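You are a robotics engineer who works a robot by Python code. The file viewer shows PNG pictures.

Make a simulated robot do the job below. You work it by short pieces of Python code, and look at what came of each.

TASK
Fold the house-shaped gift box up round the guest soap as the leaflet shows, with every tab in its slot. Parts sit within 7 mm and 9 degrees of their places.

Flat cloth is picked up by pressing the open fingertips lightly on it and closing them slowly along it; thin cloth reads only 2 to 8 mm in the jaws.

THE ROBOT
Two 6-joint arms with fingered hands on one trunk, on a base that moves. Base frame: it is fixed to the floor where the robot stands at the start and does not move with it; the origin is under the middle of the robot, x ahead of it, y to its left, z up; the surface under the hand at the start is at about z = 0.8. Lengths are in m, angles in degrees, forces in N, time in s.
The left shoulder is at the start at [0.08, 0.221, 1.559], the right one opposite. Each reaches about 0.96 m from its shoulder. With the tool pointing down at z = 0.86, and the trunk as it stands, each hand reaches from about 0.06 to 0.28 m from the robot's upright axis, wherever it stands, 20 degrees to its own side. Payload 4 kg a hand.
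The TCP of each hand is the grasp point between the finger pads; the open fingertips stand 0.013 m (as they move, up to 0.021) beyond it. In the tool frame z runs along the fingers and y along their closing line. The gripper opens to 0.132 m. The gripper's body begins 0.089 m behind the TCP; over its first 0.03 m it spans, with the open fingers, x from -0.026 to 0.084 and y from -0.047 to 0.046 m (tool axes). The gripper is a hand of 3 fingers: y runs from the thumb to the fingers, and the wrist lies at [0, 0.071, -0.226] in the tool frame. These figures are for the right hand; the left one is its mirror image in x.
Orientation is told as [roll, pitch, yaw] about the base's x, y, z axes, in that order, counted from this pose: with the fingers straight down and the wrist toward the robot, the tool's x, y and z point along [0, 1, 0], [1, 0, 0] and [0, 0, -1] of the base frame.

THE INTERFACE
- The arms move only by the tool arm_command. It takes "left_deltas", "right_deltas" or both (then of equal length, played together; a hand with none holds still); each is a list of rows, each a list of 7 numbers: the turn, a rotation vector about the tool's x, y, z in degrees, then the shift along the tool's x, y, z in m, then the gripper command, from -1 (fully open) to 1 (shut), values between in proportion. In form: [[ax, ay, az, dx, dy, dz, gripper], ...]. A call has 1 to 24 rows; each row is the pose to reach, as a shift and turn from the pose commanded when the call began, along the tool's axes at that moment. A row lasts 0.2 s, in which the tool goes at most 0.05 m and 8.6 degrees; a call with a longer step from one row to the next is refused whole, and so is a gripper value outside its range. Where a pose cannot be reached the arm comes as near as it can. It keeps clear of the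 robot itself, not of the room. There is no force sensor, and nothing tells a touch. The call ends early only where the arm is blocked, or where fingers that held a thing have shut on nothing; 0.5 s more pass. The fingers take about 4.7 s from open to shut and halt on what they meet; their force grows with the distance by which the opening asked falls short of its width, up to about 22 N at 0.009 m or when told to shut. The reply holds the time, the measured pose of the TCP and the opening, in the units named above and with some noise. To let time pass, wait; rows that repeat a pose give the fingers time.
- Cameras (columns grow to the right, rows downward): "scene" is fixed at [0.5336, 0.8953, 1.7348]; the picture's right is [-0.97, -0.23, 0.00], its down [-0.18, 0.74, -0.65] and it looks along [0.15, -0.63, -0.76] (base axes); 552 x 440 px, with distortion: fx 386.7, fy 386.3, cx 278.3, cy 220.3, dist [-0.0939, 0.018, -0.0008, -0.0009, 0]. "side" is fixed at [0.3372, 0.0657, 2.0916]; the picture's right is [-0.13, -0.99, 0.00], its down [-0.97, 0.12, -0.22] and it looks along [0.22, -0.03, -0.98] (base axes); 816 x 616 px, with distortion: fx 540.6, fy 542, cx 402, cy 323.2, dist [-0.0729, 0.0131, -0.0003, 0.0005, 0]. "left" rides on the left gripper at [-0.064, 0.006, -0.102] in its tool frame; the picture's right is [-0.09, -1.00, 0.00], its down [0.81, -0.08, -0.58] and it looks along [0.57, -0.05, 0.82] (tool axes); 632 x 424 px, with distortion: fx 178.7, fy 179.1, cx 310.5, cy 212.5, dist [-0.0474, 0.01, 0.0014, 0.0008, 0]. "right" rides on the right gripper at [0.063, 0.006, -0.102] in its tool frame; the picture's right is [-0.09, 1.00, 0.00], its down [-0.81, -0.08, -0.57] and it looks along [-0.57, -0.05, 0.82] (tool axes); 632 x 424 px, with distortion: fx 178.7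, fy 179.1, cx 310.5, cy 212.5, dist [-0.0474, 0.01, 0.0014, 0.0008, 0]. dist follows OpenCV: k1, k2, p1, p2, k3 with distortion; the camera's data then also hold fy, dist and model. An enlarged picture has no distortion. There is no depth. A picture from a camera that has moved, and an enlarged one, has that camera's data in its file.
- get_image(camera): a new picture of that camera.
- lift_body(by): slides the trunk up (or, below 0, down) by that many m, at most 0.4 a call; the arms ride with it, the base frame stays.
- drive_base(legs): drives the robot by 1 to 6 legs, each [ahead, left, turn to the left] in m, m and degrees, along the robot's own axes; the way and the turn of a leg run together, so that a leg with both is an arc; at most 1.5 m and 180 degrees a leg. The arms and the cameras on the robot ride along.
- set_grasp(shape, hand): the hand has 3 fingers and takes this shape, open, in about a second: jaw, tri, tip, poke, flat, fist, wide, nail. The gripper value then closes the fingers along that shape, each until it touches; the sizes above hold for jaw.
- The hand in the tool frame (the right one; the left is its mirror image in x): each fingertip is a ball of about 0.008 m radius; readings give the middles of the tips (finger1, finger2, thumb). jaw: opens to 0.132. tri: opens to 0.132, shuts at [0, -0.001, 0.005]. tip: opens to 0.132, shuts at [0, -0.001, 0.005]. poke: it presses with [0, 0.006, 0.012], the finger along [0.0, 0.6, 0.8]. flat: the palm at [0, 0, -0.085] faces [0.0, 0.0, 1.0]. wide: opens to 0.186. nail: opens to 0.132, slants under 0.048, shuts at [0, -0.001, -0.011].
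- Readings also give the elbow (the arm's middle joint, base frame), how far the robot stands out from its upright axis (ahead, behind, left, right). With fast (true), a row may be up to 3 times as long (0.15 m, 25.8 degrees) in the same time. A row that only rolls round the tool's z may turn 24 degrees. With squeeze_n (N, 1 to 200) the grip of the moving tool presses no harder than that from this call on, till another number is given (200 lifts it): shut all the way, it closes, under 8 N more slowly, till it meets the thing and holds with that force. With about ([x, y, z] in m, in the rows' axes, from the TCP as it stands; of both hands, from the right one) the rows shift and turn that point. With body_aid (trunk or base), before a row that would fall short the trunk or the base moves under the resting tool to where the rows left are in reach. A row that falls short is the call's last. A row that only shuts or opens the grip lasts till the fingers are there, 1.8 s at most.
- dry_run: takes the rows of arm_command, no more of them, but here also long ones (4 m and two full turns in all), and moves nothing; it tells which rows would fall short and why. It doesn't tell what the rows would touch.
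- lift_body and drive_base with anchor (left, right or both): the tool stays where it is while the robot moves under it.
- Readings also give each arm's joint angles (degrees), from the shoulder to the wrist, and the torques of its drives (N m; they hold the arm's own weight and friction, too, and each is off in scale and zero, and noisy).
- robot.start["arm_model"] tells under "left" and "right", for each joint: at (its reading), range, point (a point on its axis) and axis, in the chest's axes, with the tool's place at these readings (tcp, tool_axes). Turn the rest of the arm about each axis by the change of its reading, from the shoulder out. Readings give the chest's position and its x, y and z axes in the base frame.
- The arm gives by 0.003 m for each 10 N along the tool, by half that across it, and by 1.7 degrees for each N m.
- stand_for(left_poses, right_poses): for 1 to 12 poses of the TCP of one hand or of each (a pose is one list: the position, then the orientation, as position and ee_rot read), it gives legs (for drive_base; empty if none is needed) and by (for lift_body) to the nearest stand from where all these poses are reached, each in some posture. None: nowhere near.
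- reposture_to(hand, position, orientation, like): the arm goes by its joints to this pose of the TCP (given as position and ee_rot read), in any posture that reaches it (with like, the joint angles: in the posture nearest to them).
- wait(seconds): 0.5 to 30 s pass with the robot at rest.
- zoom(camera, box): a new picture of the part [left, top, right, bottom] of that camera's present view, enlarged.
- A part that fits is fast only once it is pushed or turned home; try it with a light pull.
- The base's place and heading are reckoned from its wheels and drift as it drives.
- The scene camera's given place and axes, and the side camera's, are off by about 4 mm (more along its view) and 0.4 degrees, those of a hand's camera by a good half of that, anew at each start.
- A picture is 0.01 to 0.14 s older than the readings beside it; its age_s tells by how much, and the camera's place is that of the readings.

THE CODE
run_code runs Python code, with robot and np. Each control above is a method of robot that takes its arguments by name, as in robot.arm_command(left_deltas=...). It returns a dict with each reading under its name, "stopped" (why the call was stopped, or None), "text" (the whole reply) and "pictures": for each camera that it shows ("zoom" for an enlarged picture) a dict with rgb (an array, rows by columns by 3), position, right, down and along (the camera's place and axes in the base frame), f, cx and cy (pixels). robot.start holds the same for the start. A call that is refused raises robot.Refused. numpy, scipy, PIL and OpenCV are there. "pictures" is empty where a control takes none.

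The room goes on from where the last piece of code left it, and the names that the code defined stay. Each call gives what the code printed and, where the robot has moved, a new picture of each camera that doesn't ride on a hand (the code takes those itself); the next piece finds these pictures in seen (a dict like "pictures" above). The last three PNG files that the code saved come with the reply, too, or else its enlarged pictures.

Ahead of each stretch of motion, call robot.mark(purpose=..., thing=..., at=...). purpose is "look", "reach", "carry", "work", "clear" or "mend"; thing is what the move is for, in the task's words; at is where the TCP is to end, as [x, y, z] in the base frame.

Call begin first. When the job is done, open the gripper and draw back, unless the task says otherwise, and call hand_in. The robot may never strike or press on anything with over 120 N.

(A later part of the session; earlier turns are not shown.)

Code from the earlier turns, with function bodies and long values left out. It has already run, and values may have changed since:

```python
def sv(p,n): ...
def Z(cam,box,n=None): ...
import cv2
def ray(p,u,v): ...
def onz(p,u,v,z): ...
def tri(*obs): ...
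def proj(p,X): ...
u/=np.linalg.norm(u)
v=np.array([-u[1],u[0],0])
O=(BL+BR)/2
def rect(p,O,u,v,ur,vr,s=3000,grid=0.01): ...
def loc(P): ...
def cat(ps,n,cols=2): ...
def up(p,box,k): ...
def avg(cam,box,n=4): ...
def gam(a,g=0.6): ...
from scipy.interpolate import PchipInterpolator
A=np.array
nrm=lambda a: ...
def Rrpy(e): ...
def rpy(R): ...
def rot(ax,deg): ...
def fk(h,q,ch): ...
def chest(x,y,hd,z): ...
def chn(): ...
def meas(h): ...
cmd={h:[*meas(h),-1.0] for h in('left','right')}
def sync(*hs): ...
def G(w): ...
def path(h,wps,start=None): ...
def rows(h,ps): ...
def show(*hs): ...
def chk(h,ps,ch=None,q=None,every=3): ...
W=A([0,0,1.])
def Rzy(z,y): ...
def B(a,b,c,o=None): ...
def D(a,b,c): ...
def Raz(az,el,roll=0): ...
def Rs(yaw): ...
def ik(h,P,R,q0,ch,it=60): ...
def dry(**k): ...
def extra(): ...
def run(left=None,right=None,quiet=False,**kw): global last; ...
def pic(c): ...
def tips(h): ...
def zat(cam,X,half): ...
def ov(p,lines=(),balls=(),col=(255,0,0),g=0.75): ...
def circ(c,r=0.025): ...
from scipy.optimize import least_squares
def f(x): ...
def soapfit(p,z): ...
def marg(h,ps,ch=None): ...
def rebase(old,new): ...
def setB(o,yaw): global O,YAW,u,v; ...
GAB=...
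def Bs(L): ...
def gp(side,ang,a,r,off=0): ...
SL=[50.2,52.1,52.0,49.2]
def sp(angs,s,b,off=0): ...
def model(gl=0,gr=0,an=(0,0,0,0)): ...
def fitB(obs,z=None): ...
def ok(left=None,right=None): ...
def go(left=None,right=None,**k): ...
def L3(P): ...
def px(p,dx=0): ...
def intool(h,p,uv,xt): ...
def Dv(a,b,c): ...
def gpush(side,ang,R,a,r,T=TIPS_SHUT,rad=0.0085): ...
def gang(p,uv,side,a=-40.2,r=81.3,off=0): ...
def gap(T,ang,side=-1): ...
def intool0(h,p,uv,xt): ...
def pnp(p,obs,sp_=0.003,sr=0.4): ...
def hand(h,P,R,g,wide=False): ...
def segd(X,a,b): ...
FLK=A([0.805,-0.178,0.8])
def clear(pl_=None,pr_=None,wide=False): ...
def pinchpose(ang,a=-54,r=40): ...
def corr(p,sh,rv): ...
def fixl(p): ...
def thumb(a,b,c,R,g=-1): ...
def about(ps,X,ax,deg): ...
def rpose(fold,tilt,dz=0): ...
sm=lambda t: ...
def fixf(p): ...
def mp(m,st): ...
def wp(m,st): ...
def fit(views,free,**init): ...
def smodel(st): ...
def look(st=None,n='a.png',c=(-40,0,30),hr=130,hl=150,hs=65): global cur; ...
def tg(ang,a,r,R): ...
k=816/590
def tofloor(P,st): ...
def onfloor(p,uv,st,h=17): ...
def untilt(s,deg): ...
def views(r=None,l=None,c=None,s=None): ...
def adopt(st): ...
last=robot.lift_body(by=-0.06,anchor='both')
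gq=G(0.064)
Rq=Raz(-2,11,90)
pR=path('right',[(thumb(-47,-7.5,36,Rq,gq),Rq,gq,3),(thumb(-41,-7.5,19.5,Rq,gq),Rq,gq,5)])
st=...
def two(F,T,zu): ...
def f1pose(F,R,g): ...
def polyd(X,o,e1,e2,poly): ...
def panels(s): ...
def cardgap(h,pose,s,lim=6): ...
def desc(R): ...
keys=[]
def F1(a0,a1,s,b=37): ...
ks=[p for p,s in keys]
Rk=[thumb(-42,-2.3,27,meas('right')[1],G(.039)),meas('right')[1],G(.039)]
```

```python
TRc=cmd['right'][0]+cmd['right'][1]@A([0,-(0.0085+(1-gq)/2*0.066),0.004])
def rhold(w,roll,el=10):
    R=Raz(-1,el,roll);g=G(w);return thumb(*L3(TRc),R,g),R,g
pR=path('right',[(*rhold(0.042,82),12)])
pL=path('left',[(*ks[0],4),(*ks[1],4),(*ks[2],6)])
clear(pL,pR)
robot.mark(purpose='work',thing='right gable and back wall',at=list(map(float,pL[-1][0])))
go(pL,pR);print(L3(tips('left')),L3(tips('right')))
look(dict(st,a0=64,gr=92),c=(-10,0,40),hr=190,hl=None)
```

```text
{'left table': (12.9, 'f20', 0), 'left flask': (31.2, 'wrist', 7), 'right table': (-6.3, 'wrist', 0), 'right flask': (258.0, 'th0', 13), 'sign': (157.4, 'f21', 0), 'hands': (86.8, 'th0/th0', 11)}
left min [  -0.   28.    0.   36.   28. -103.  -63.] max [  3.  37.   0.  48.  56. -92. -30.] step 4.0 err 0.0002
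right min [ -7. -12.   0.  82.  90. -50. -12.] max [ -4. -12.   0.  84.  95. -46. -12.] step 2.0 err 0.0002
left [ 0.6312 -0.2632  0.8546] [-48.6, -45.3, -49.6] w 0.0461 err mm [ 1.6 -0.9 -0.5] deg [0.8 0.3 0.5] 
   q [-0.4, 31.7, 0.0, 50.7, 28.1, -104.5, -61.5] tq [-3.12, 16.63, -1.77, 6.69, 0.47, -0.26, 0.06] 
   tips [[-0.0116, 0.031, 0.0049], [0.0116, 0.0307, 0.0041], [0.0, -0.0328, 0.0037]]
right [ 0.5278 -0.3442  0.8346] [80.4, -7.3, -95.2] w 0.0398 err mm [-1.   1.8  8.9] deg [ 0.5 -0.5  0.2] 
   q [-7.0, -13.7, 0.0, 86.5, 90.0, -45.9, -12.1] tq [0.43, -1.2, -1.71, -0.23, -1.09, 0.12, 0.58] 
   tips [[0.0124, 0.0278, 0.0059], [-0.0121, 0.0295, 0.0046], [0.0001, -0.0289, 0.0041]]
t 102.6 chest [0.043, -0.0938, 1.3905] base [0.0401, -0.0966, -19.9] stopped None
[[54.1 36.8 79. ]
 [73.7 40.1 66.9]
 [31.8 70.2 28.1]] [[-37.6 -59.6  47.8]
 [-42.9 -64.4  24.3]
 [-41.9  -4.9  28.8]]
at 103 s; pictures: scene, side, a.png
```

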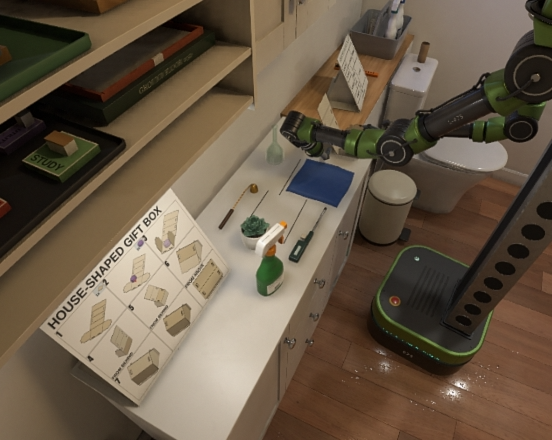

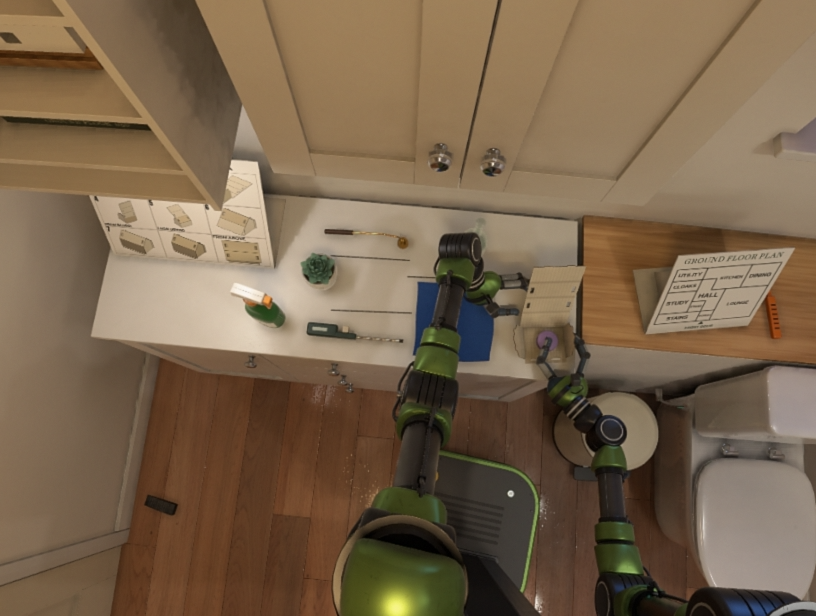

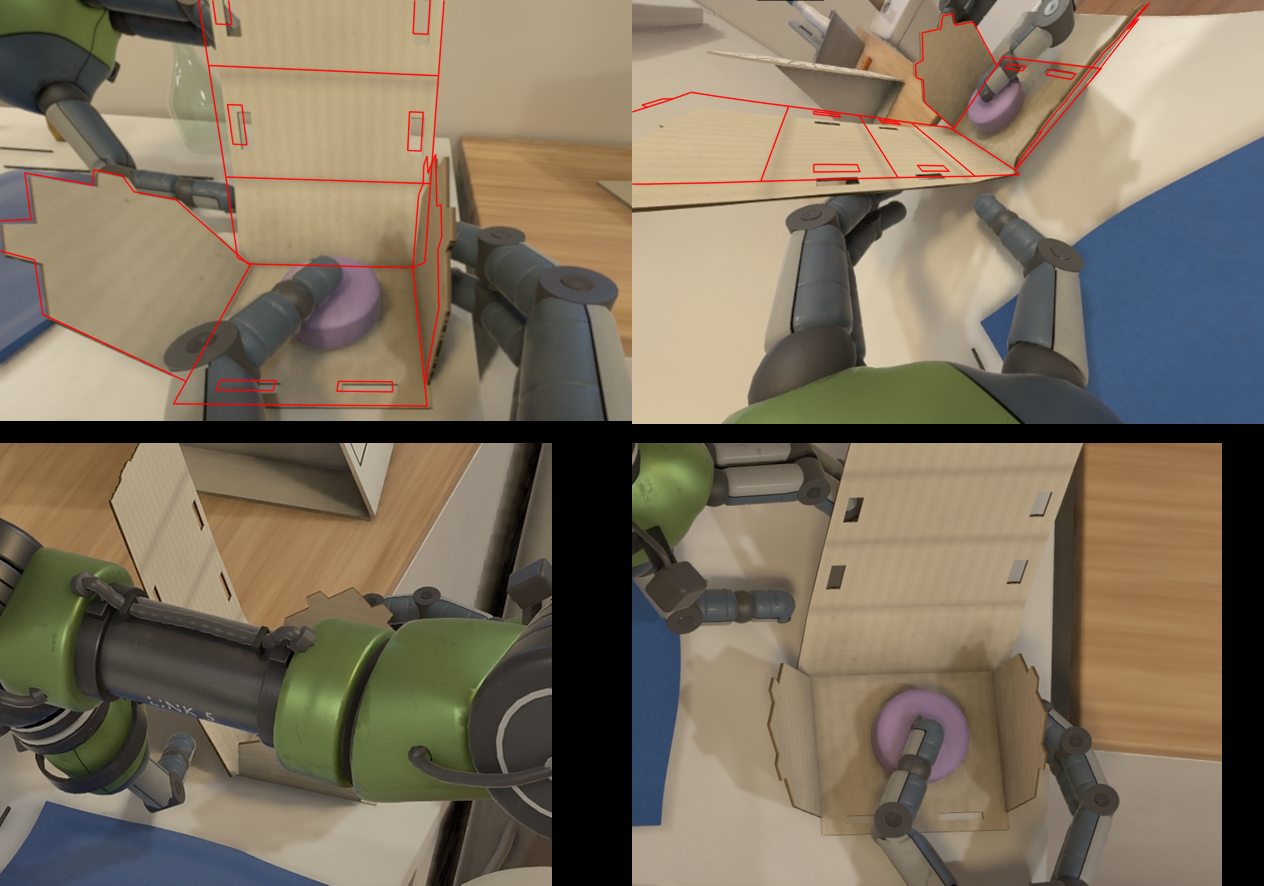

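```python
curl=fixl(cur['l'])
st=fit(views(r=[(('f',-88.4,-50.7),(432,407)),(('f',0,50.7),(251,265)),(('gl',-78.8,49),(44,319)),(('gl',-40.2,81.3),(26,175)),(('s',85.6,44.2),(247,112)),(('s',119.1,44.2),(241,36)),(('s',119.1,-51.6),(430,44)),(('f',-78,-36.7),(397,384))],
 l=[(('f',0,-50.7),(954,131)),(('s',3.7,58.3),(1018,176)),(('s',119.1,44.2),(856,177)),(('s',119.1,-44.2),(840,123)),(('s',137.8,44.2),(816,180)),(('gr',-40.2,81.3),(921,29))],
 s=[(('f',-88.4,50.7),(821,835)),(('f',-88.4,-50.7),(1008,830)),(('f',0,50.7),(811,676)),(('f',0,-50.7),(993,671)),(('gl',-40.2,81.3),(769,722)),(('gr',-1.5,49),(1020,654)),(('gr',-78.8,49),(1035,796)),(('s',85.6,-51.6),(1028,560)),(('s',85.6,51.6),(832,566)),(('s',137.8,-51.6),(1052,491)),(('s',137.8,51.6),(849,498))]),['du','dv','dw','yaw','gl','gr','a0','a1','a2'],gl=61,gr=90,a0=58)
adopt(st);print(L3(tips('left')))
def twopath(ks_,ns):
    ts=np.r_[0,np.cumsum(ns)];K=PchipInterpolator(ts,A([[*F,*T,z] for F,T,z in ks_]))(np.arange(1,ts[-1]+1))
    return [two(k_[:3],k_[3:6],k_[6]) for k_ in K]
def curkey():
    P,R,g=cmd['left'];h=8.5+(1-g)/2*66
    return ((P-O)@np.c_[u,v,W]*1000+(R@A([-12,h,5]))@np.c_[u,v,W],(P-O)@np.c_[u,v,W]*1000+(R@A([0,-h,4]))@np.c_[u,v,W],R[:,2]@u)
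pL=twopath([curkey(),(F1(69,0,95),(12,83,24),-0.2),(F1(73,0,95),(-19,81,25),-0.22)],[4,4])
for p in pL: print(L3(hand('left',*p)[1][0]),cardgap('left',p,dict(st,a0=90)))
clear(pL);print(ok(pL))
```

```text
{'du': -0.4, 'dv': -0.9, 'dw': 0.9, 'yaw': -0.2, 'gl': 60.8, 'gr': 90.2, 'a0': 53.8, 'a1': 14.5, 'a2': -7.6}
res [-1 -2  1 -1  1 -1  1  2 -1  0 -1  2  0  2  1  0  0 -1  0  0  2  0 -1  0 -2  0  0  0  1  0  1  0 -3 -1  0 -1  0  3  0 -1 -1  2  0  1  0  0  0  1  0
 -1]
cams [-0.5 -2.8 -2.7  0.   0.1  0.2  1.1  1.3  0.8  0.1 -0.  -0.4 -0.4  0.3  0.7 -0.1 -0.   0. ]
[ 0.5762 -0.3162  0.8015] -5.950097587161513
[[54.4 37.9 79. ]
 [73.9 41.3 66.9]
 [31.9 71.2 28.1]]
[27.  75.7 26.7] {}
[22.6 79.5 25.3] {}
[17.6 82.  24.3] {}
[12. 83. 24.] {}
[ 5.6 83.  24. ] {}
[-1.8 82.7 24.1] {}
[-10.   82.2  24.4] {'gl:th0': 5}
[-19.  81.  25.] {'gl:th0': 4}
{'left table': (17.0, 'th0', 3), 'left flask': (41.9, 'wrist', 0), 'hands': (69.9, 'th0/th1', 7)}
left min [  -1.   30.    0.   49.   25. -111.  -62.] max [   1.   32.    0.   54.   35. -105.  -54.] step 3.0 err 0.0002
True
at 103 s; pictures: scene, side
```

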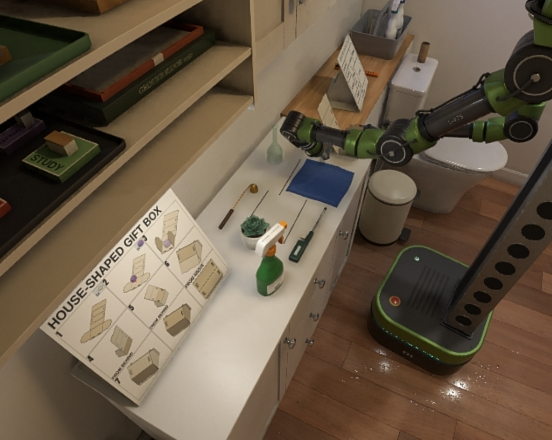

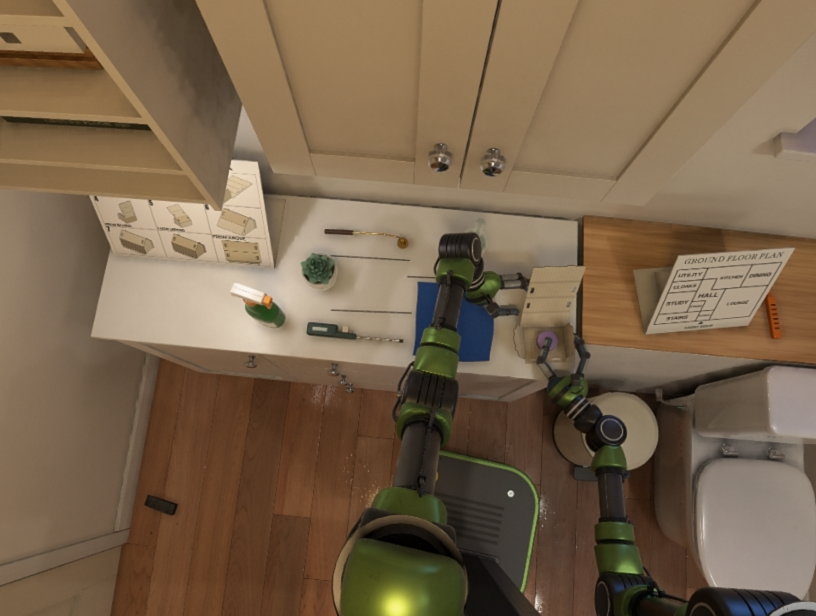

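```python
pL=twopath([curkey(),(F1(68,0,95),(12,83,24),-0.2),(F1(72,0,95),(-17,81,25),-0.2),(F1(74,0,94.5),(-20,71,30),-0.16),(F1(77,0,94),(-20,59.5,32),-0.1)],[4,4,3,3])
robot.mark(purpose='work',thing='left gable',at=list(map(float,pL[-1][0])))
go(pL);print(L3(tips('left')),L3(tips('right')))
look(dict(st,a0=70,a1=15,a2=0,gl=91),c=(-20,0,50),hr=190,hl=None)
```

```text
left min [  -1.   25.    0.   51.   25. -112.  -62.] max [   2.   32.    0.   53.   45. -105.  -50.] step 3.0 err 0.0002
left [ 0.5933 -0.2646  0.8575] [-69.3, -37.4, -24.6] w 0.0501 err mm [ 1.8 -0.4 -1.4] deg [0.8 0.4 0.4] 
   q [1.9, 24.7, 0.0, 54.3, 44.9, -107.6, -50.5] tq [-3.18, 14.06, -2.29, 6.23, 0.76, -0.26, 0.03] 
   tips [[-0.0121, 0.0353, 0.0049], [0.0116, 0.0307, 0.0041], [-0.0004, -0.0326, 0.0029]]
t 106.1 chest [0.043, -0.0939, 1.3905] base [0.0402, -0.0966, -19.9] stopped None
[[ 29.9  37.6  85.1]
 [ 42.   43.2  64.9]
 [-13.4  58.6  35.7]] [[-37.3 -61.6  47.2]
 [-41.9 -65.2  23.4]
 [-40.8  -4.3  28.1]]
at 106 s; pictures: scene, side, a.png
```

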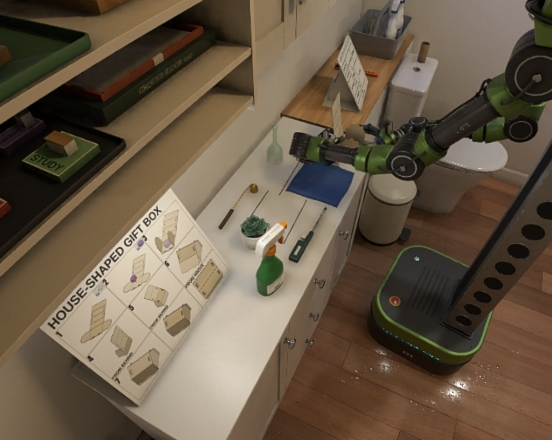

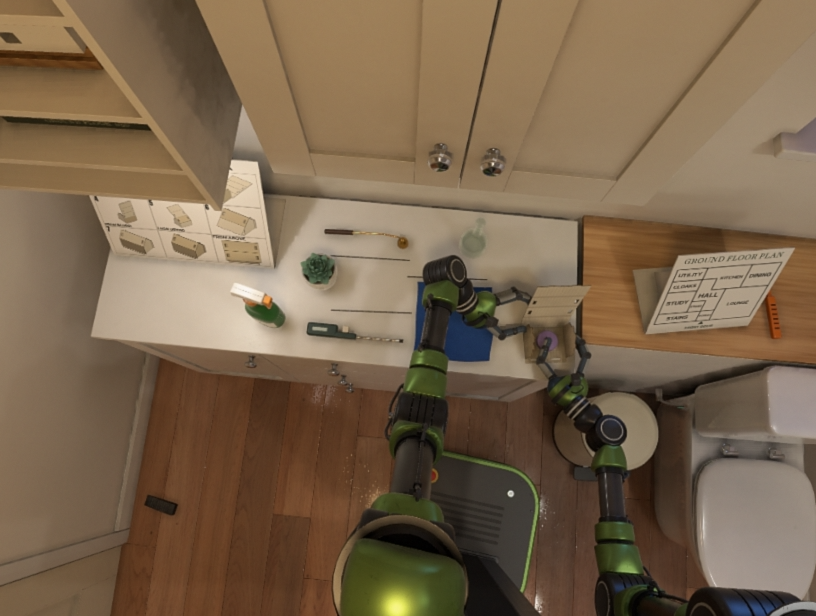

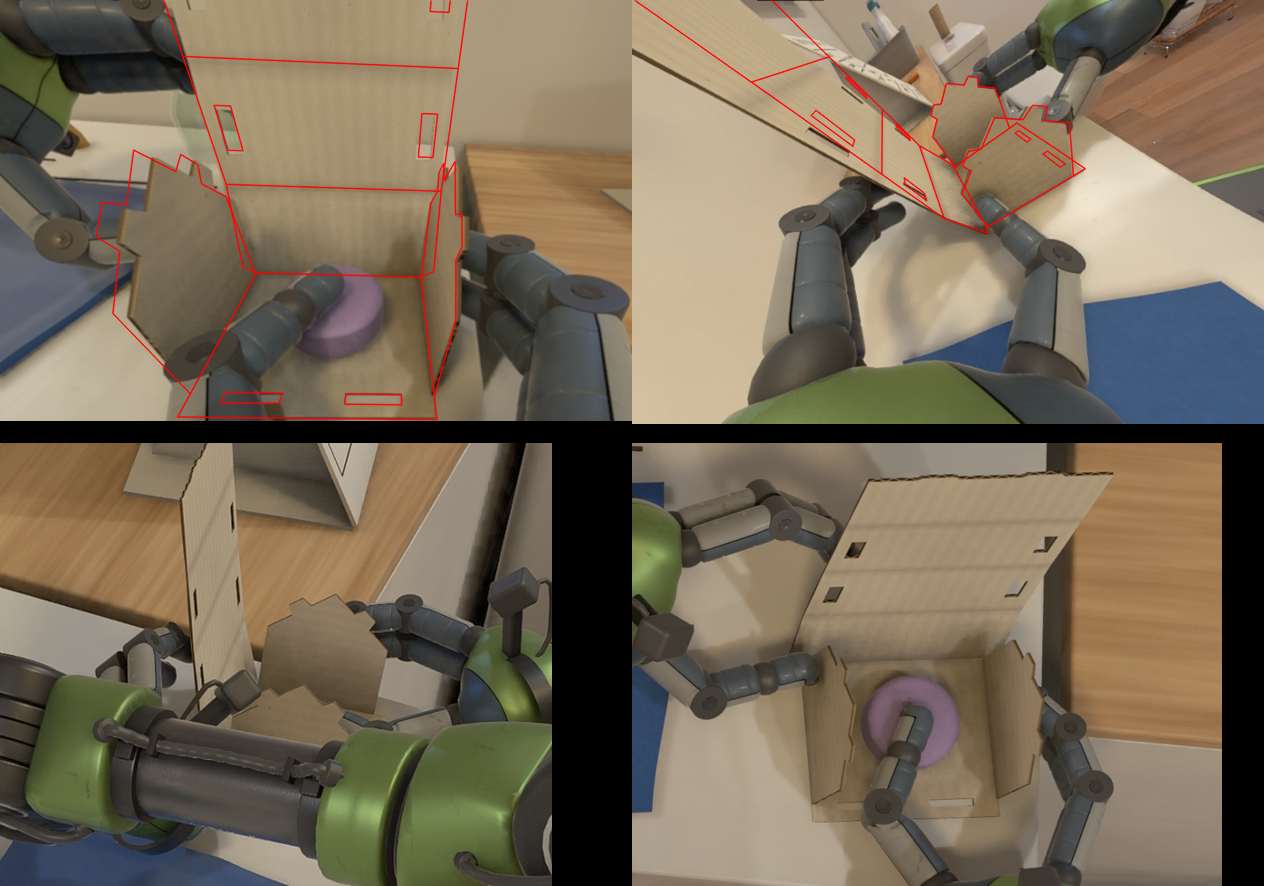

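```python
print([round((1-p[2])*66,1) for p in pL]);print(last['text'][:900])
curl=fixl(cur['l'])
st=fit(views(r=[(('f',0,50.7),(255,272)),(('f',0,-50.7),(422,276)),(('gl',-78.8,49),(135,316)),(('gl',-40.2,81.3),(156,158)),(('s',85.6,44.2),(235,114)),(('s',119.1,-51.6),(447,20)),(('f',-78,-36.7),(402,395)),(('f',-78,13.3),(282,394)),(('gr',-78.8,49),(457,322))],
 l=[(('f',-88.4,50.7),(1081,171)),(('s',3.7,58.3),(987,234)),(('s',119.1,51.6),(847,156)),(('s',137.8,51.6),(806,130)),(('gl',-40.2,81.3),(995,119))],
 s=[(('f',-88.4,50.7),(812,822)),(('f',-88.4,-50.7),(999,816)),(('f',0,-50.7),(985,657)),(('gl',-1.5,49),(830,645)),(('gl',-78.8,49),(843,789)),(('gr',-1.5,49),(1013,640)),(('gr',-78.8,49),(1028,783)),(('s',85.6,-51.6),(1028,580)),(('s',85.6,51.6),(829,587)),(('s',137.8,-51.6),(1057,536)),(('s',137.8,51.6),(851,542)),(('s',203.5,58.3),(867,481)),(('s',203.5,-58.3),(1113,474))]),['du','dv','dw','yaw','gl','gr','a0','a1','a2'],gl=95,gr=90,a0=68)
print(cardgap('left',[*meas('left'),G(0.05)],st))
```

```text
[53.1, 57.9, 61.9, 64.8, 67.7, 71.6, 75.2, 76.7, 75.3, 72.5, 69.5, 66.9, 64.3, 62.0]
time_s: 106.1
left_position: [0.5933, -0.2646, 0.8575]
left_ee_rot: [-69.3, -37.4, -24.6]
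left_gripper_width: 0.0501
left_shape: jaw
left_fingertips: [[-0.0121, 0.0353, 0.0049], [0.0116, 0.0307, 0.0041], [-0.0004, -0.0326, 0.0029]]
left_joint angles: [1.9, 24.7, 0.0, 54.3, 44.9, -107.6, -50.5]
left_joint torques: [-3.18, 14.06, -2.29, 6.23, 0.76, -0.26, 0.03]
left_elbow: [0.377, 0.0258, 1.0654]
right_position: [0.5281, -0.3458, 0.8337]
right_ee_rot: [80.4, -7.3, -95.3]
right_gripper_width: 0.0429
right_shape: jaw
right_fingertips: [[0.0124, 0.029, 0.0051], [-0.0121, 0.0295, 0.0046], [0.0005, -0.0303, 0.0043]]
right_joint angles: [-7.0, -13.6, 0.0, 86.5, 90.0, -45.8, -12.1]
right_joint torques: [0.34, -1.54, -1.69, -0.34, -1.12, -0.23, 0.61]
right_elbow: [-0.0073, -0.3188, 1.0173]
left joints allow a turn about the tool's z of: [130.0, -50.0]
trunk travel left (down, up): [-0.643, 0.197]

{'du': 0.6, 'dv': 0.6, 'dw': -0.7, 'yaw': -0.0, 'gl': 95.7, 'gr': 88.9, 'a0': 71.1, 'a1': 8.8, 'a2': -1.0}
res [ 2  0  0  0  1  0  0  1 -6 -1  3  2 -1  2 -2  0  5  0  0 -5 -1  0 -1  0  2 -1  1  0  2  0  1  0 -1  0 -1  0 -2  0  0 -1 -1  1  0  0  1 -1  1  0  1
  0  1  0 -1  0]
cams [ 0.1 -0.  -0.7  0.   0.3 -0.   0.1  0.5  1.1  0.1  0.   0.1 -0.2 -0.5 -0.2  0.  -0.1 -0.1]
{'roof1:f10': -4, 'roof1:f11': 3, 'roof2:f10': 2, 'roof2:f11': 3, 'gl:th0': 0}
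at 106 s; pictures: none, as the robot has not moved
```

```python
adopt(st)
cmd['left'][2]=G(0.049)
LB=A([-1.5,0.5,1.0])  # left arm's steady offset, mm
k0=curkey();print(k0)
Tt=A([-15,60.0,35])+LB
pL=twopath([k0,(A(F1(82,10,91))+LB,Tt,-0.08),(A(F1(90,18,91))+LB,Tt,-0.03)],[4,5])
print([round((1-p[2])*66,1) for p in pL])
pR=path('right',[(*rhold(0.0385,82),1)])
robot.mark(purpose='work',thing='back wall',at=list(map(float,pL[-1][0])))
clear(pL,pR);go(pL,pR);print(L3(tips('left')),L3(tips('right')))
look(dict(st,a0=90,a1=18,a2=0,gl=92,gr=92),c=(-20,0,50),hr=170,hl=None)
```

```text
[ 0.5768 -0.3157  0.8015] -5.99224868182612
(array([25.4328, 38.0215, 85.3344]), array([-15.7868,  57.2241,  36.0069]), np.float64(-0.09929537023676514))
[49.7, 50.2, 50.2, 49.6, 48.5, 47.4, 46.4, 45.4, 44.5]
{'left table': (27.5, 'th2', 8), 'left flask': (75.9, 'wrist', 0), 'right table': (2.5, 'wrist', 8), 'right flask': (258.0, 'th0', 8), 'sign': (176.3, 'f21', 0), 'hands': (53.7, 'th0/th0', 0)}
left min [  -1.   14.    0.   56.   34. -107.  -60.] max [  2.  24.   0.  77.  43. -98. -52.] step 3.0 err 0.0002
right min [ -7. -13.   0.  84.  90. -45. -12.] max [ -7. -13.   0.  84.  90. -45. -12.] step 2.0 err 0.0002
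left [ 0.5788 -0.2621  0.8648] [-45.4, -59.2, -47.6] w 0.045 err mm [ 1.2 -0.5 -0.7] deg [0.4 0.3 0.6] 
   q [-0.9, 13.4, 0.0, 78.1, 33.6, -98.6, -59.5] tq [-3.93, 11.01, -2.09, 7.01, 0.69, -0.04, 0.01] 
   tips [[-0.0121, 0.0324, 0.0057], [0.012, 0.0303, 0.0054], [-0.0002, -0.0318, 0.0037]]
right [ 0.5276 -0.3433  0.833 ] [80.8, -7.2, -95.6] w 0.0376 err mm [-1.2  0.9  7.5] deg [ 0.6 -1.   0.1] 
   q [-7.5, -13.7, 0.0, 86.3, 90.7, -45.1, -12.6] tq [0.4, -0.44, -2.23, -0.03, -1.01, 0.11, 0.58] 
   tips [[0.0119, 0.028, 0.0053], [-0.0125, 0.0272, 0.0047], [0.0001, -0.0272, 0.0048]]
t 108.7 chest [0.0426, -0.0936, 1.3905] base [0.0401, -0.0966, -19.9] stopped None
[[ -2.5  35.7  93.5]
 [ 19.   39.6  83. ]
 [-16.   60.8  34.7]] [[-38.7 -59.   45.8]
 [-43.2 -61.2  21.9]
 [-41.5  -5.7  27.4]]
at 109 s; pictures: scene, side, a.png
```

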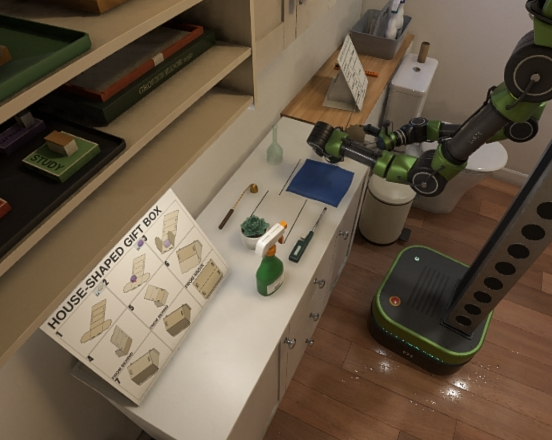

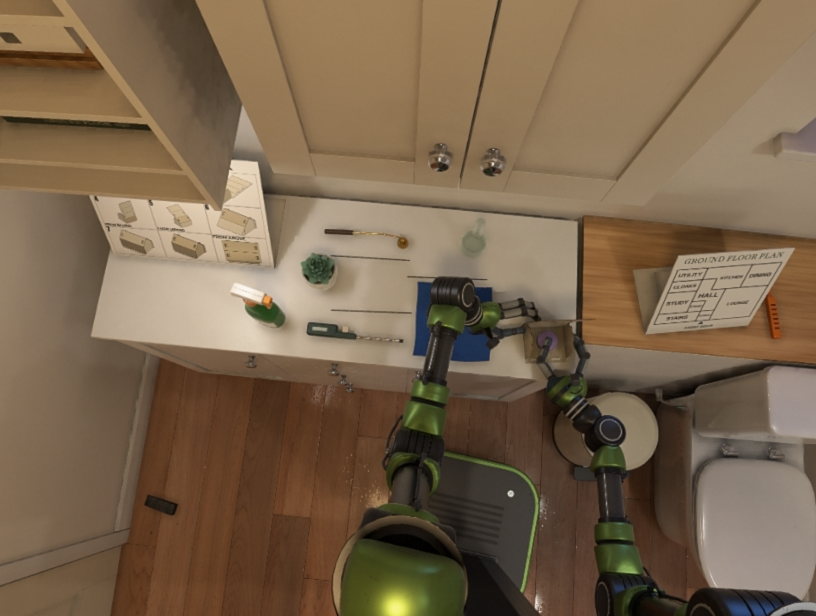

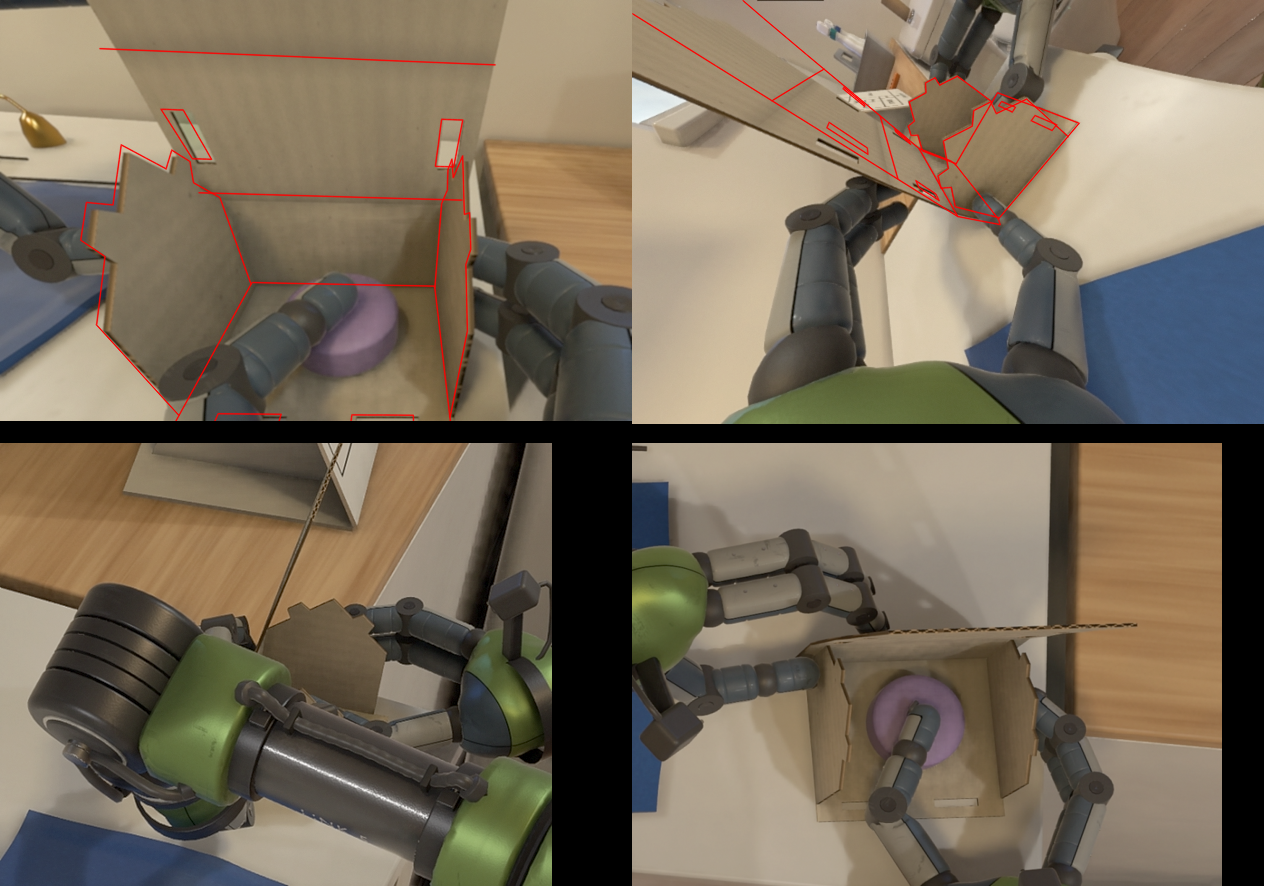

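```python
k0=curkey();Tt=k0[1]
pL=twopath([k0,(A(F1(90,31,91))+LB,Tt,0)],[4])
print([round((1-p[2])*66,1) for p in pL])
robot.mark(purpose='work',thing='first roof panel',at=list(map(float,pL[-1][0])))
go(pL);print(L3(tips('left')),L3(tips('right')))
def tabs(a=-17,w=69,n='a.png'):
    cat([gam(zat('right',B(a,48,w),40)['rgb'],.7),gam(zat('right',B(a,-48,w),40)['rgb'],.7),gam(zat('left',B(a,48,w),70)['rgb'],.7),cv2.resize(gam(zat('side',B(-30,0,60),42)['rgb'],.7),(590,443),interpolation=cv2.INTER_AREA)],n)
tabs()
```

```text
[43.7, 43.0, 42.3, 41.7]
left min [ -2.  11.   0.  78.  31. -97. -64.] max [ -1.  13.   0.  82.  33. -94. -61.] step 2.0 err 0.0001
left [ 0.5746 -0.2637  0.8643] [-31.5, -63.7, -61.4] w 0.042 err mm [ 1.5 -2.4 -1.2] deg [0.6 0.4 0.4] 
   q [-2.0, 10.3, 0.0, 83.4, 30.1, -94.3, -62.6] tq [-4.13, 9.16, -1.85, 6.56, 0.38, -0.13, -0.03] 
   tips [[-0.0114, 0.0303, 0.0052], [0.0116, 0.0295, 0.0048], [0.0001, -0.0301, 0.004]]
t 110.1 chest [0.0423, -0.0937, 1.3905] base [0.0401, -0.0966, -19.9] stopped None
[[-11.   34.5  90.6]
 [ 11.   37.4  84.7]
 [-15.1  58.8  34.3]] [[-37.7 -58.8  45.6]
 [-43.4 -61.5  22. ]
 [-41.5  -6.   27.5]]
at 110 s; pictures: scene, side, a.png
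```

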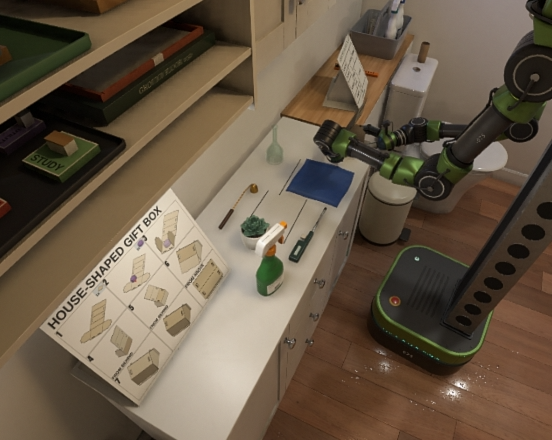

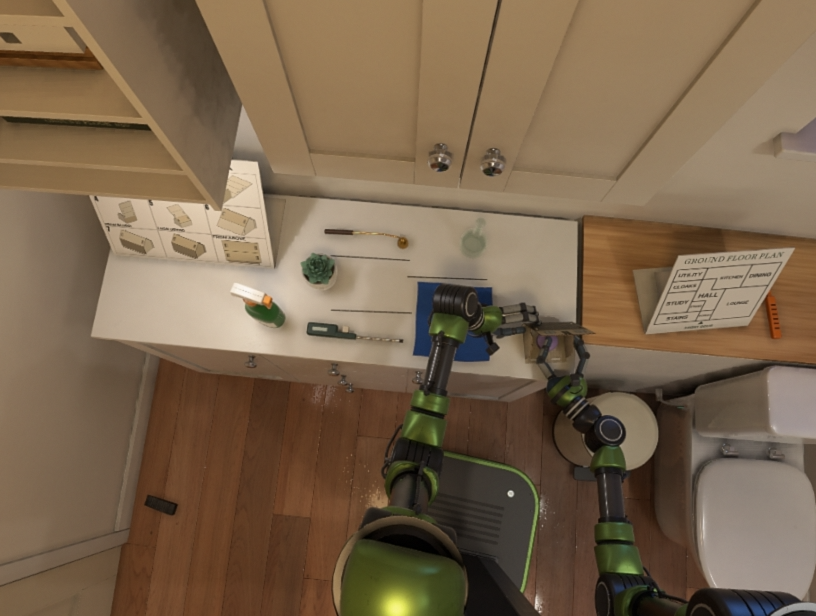

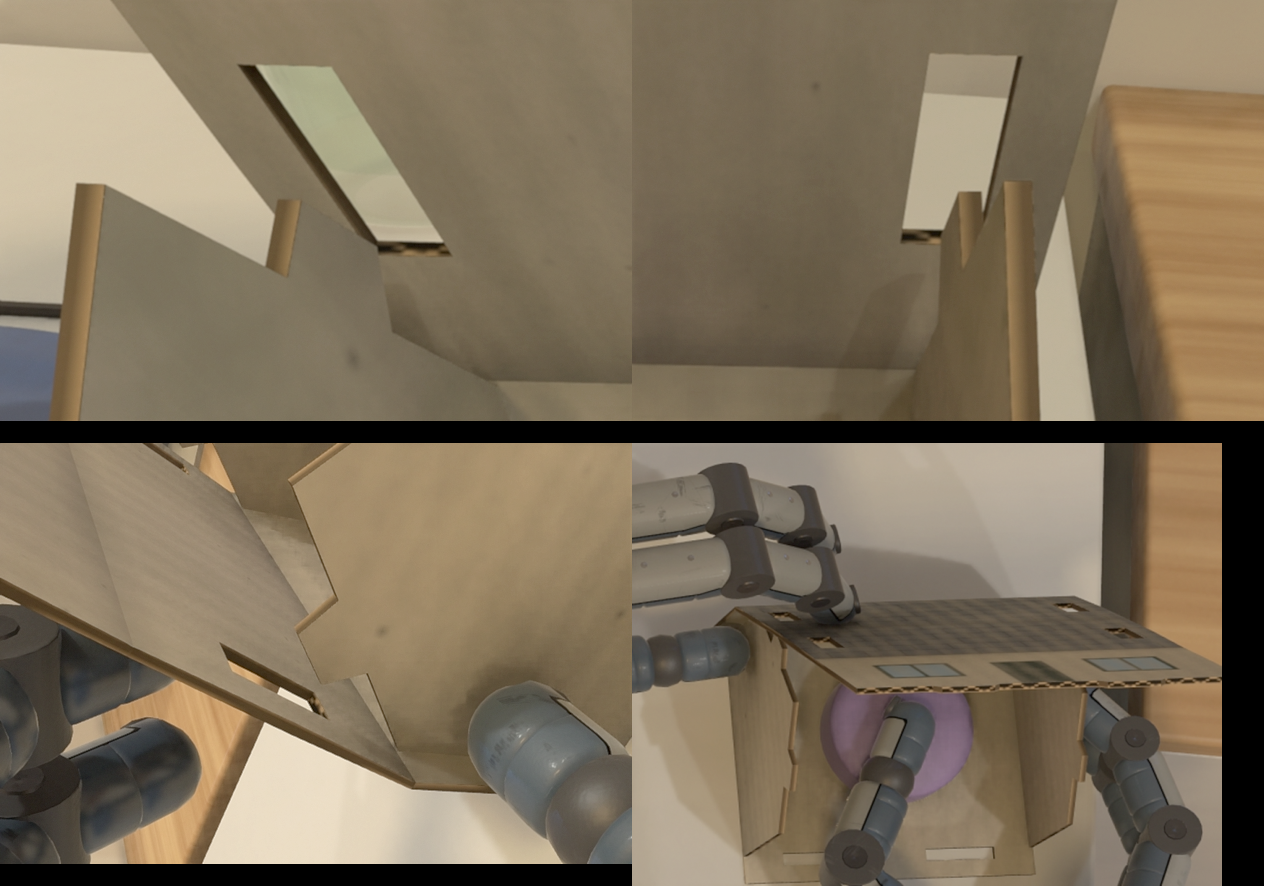

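```python
k0=curkey();Tt=k0[1]+[0,-0.7,0]
pL=twopath([k0,(A(F1(90,37,91))+LB,Tt,0),(A(F1(90,47,91))+LB,Tt,0.02)],[2,3])
print([round((1-p[2])*66,1) for p in pL])
go(pL);print(L3(tips('left')),L3(tips('right')));tabs()
```

```text
[40.9, 40.0, 39.2, 38.3, 37.3]
left min [ -3.   8.   0.  83.  27. -93. -69.] max [ -2.  10.   0.  87.  30. -88. -65.] step 2.0 err 0.0002
left [ 0.5698 -0.2631  0.8643] [-9.5, -66.5, -84.0] w 0.0333 err mm [ 2.  -1.7  0.2] deg [0.5 0.4 0.6] 
   q [-3.3, 7.3, 0.0, 88.0, 26.3, -88.9, -67.7] tq [-3.78, 8.28, -2.49, 6.63, 0.36, 0.07, 0.1] 
   tips [[-0.012, 0.0245, 0.0049], [0.0123, 0.0241, 0.0053], [-0.0005, -0.0237, 0.0026]]
t 111.8 chest [0.0427, -0.0946, 1.3903] base [0.0401, -0.0966, -19.9] stopped None
[[-22.2  36.8  84.1]
 [  1.9  38.   82. ]
 [-14.8  58.4  40.1]] [[-37.7 -58.8  45.6]
 [-43.4 -61.5  22. ]
 [-41.5  -6.   27.5]]
at 112 s; pictures: scene, side, a.png
```

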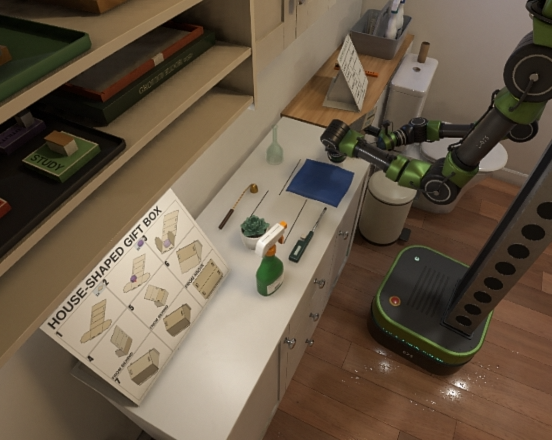

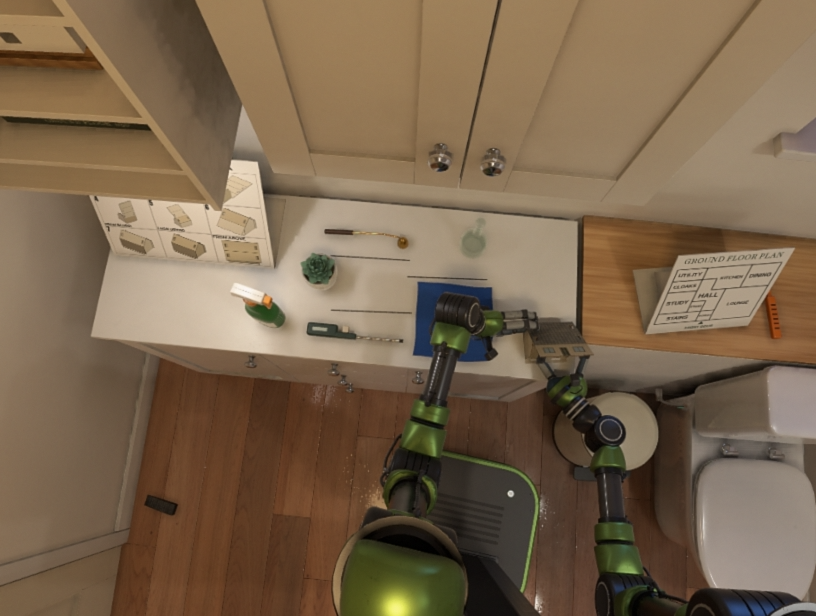

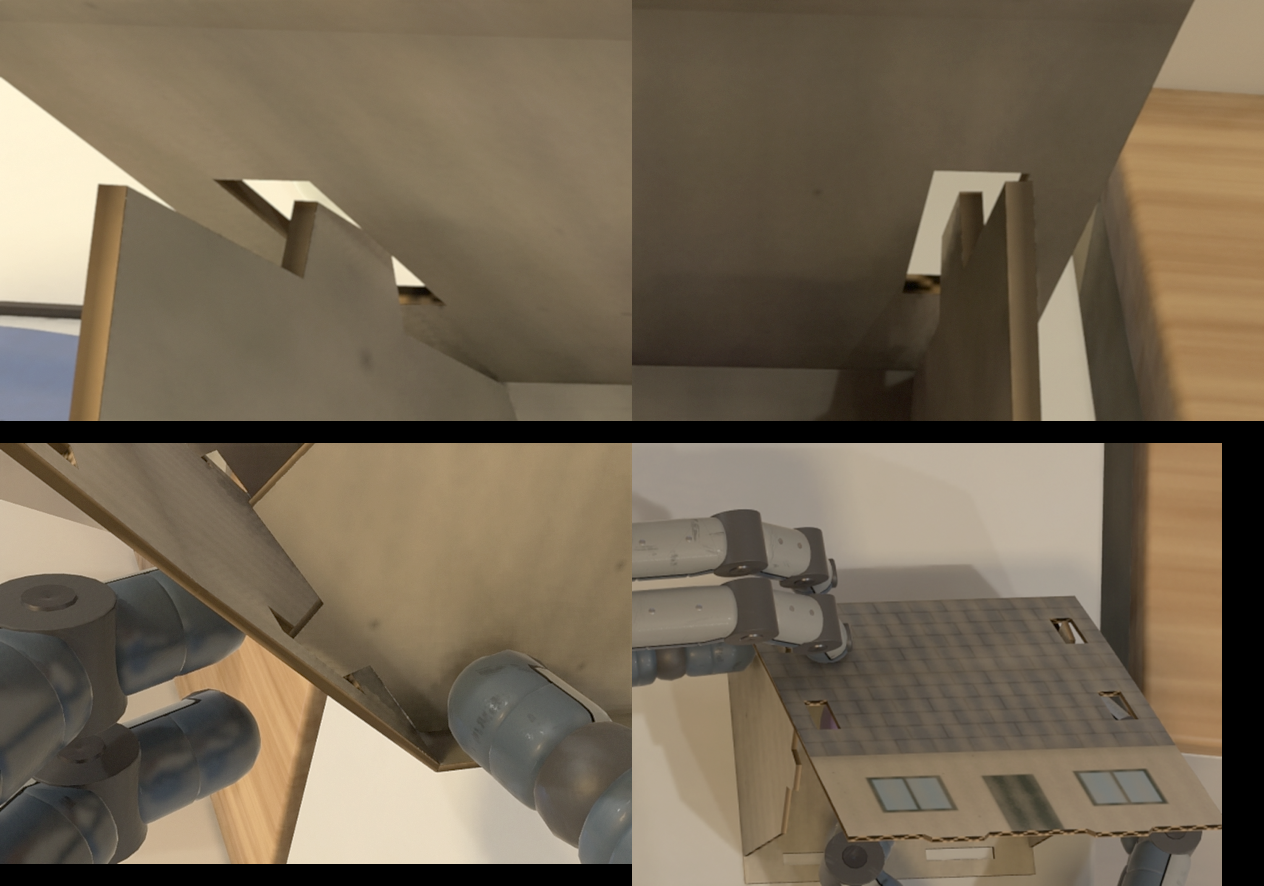

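```python
k0=curkey();g0=cmd['left'][2]
pL=twopath([k0,(k0[0]+[-6.5,0,-6.8],k0[1]+[0,0.5,-5.2],0.02)],[5])
print([round((1-p[2])*66,1) for p in pL])
for p in pL: p[2]=g0
go(pL);print(L3(tips('left')),L3(tips('right')));tabs()
look(dict(st,a0=90,a1=49,a2=0,gl=92,gr=92),'b.png',c=(-40,0,55),hr=200,hl=None)
```

```text
[37.3, 37.3, 37.3, 37.3, 37.4]
left min [ -4.   6.   0.  88.  24. -88. -73.] max [ -3.   7.   0.  89.  26. -84. -70.] step 2.0 err 0.0001
left [ 0.5676 -0.2618  0.8594] [5.7, -65.8, -100.7] w 0.0387 err mm [ 3.  -0.7  0.6] deg [0.4 0.6 0.5] 
   q [-4.0, 5.9, 0.0, 89.4, 23.9, -84.8, -72.0] tq [-5.55, 6.31, -1.87, 5.0, 0.01, -0.55, -0.19] 
   tips [[-0.0125, 0.0289, 0.0047], [0.0128, 0.0262, 0.0041], [0.0005, -0.0269, 0.004]]
t 113.5 chest [0.0431, -0.0943, 1.3903] base [0.0402, -0.0966, -19.9] stopped None
[[-28.1  36.4  81.8]
 [ -2.8  38.3  80.6]
 [-13.3  60.   31.8]] [[-38.5 -59.   46.2]
 [-42.9 -61.3  21.9]
 [-41.   -5.7  27.4]]
at 113 s; pictures: scene, side, a.png, b.png
```

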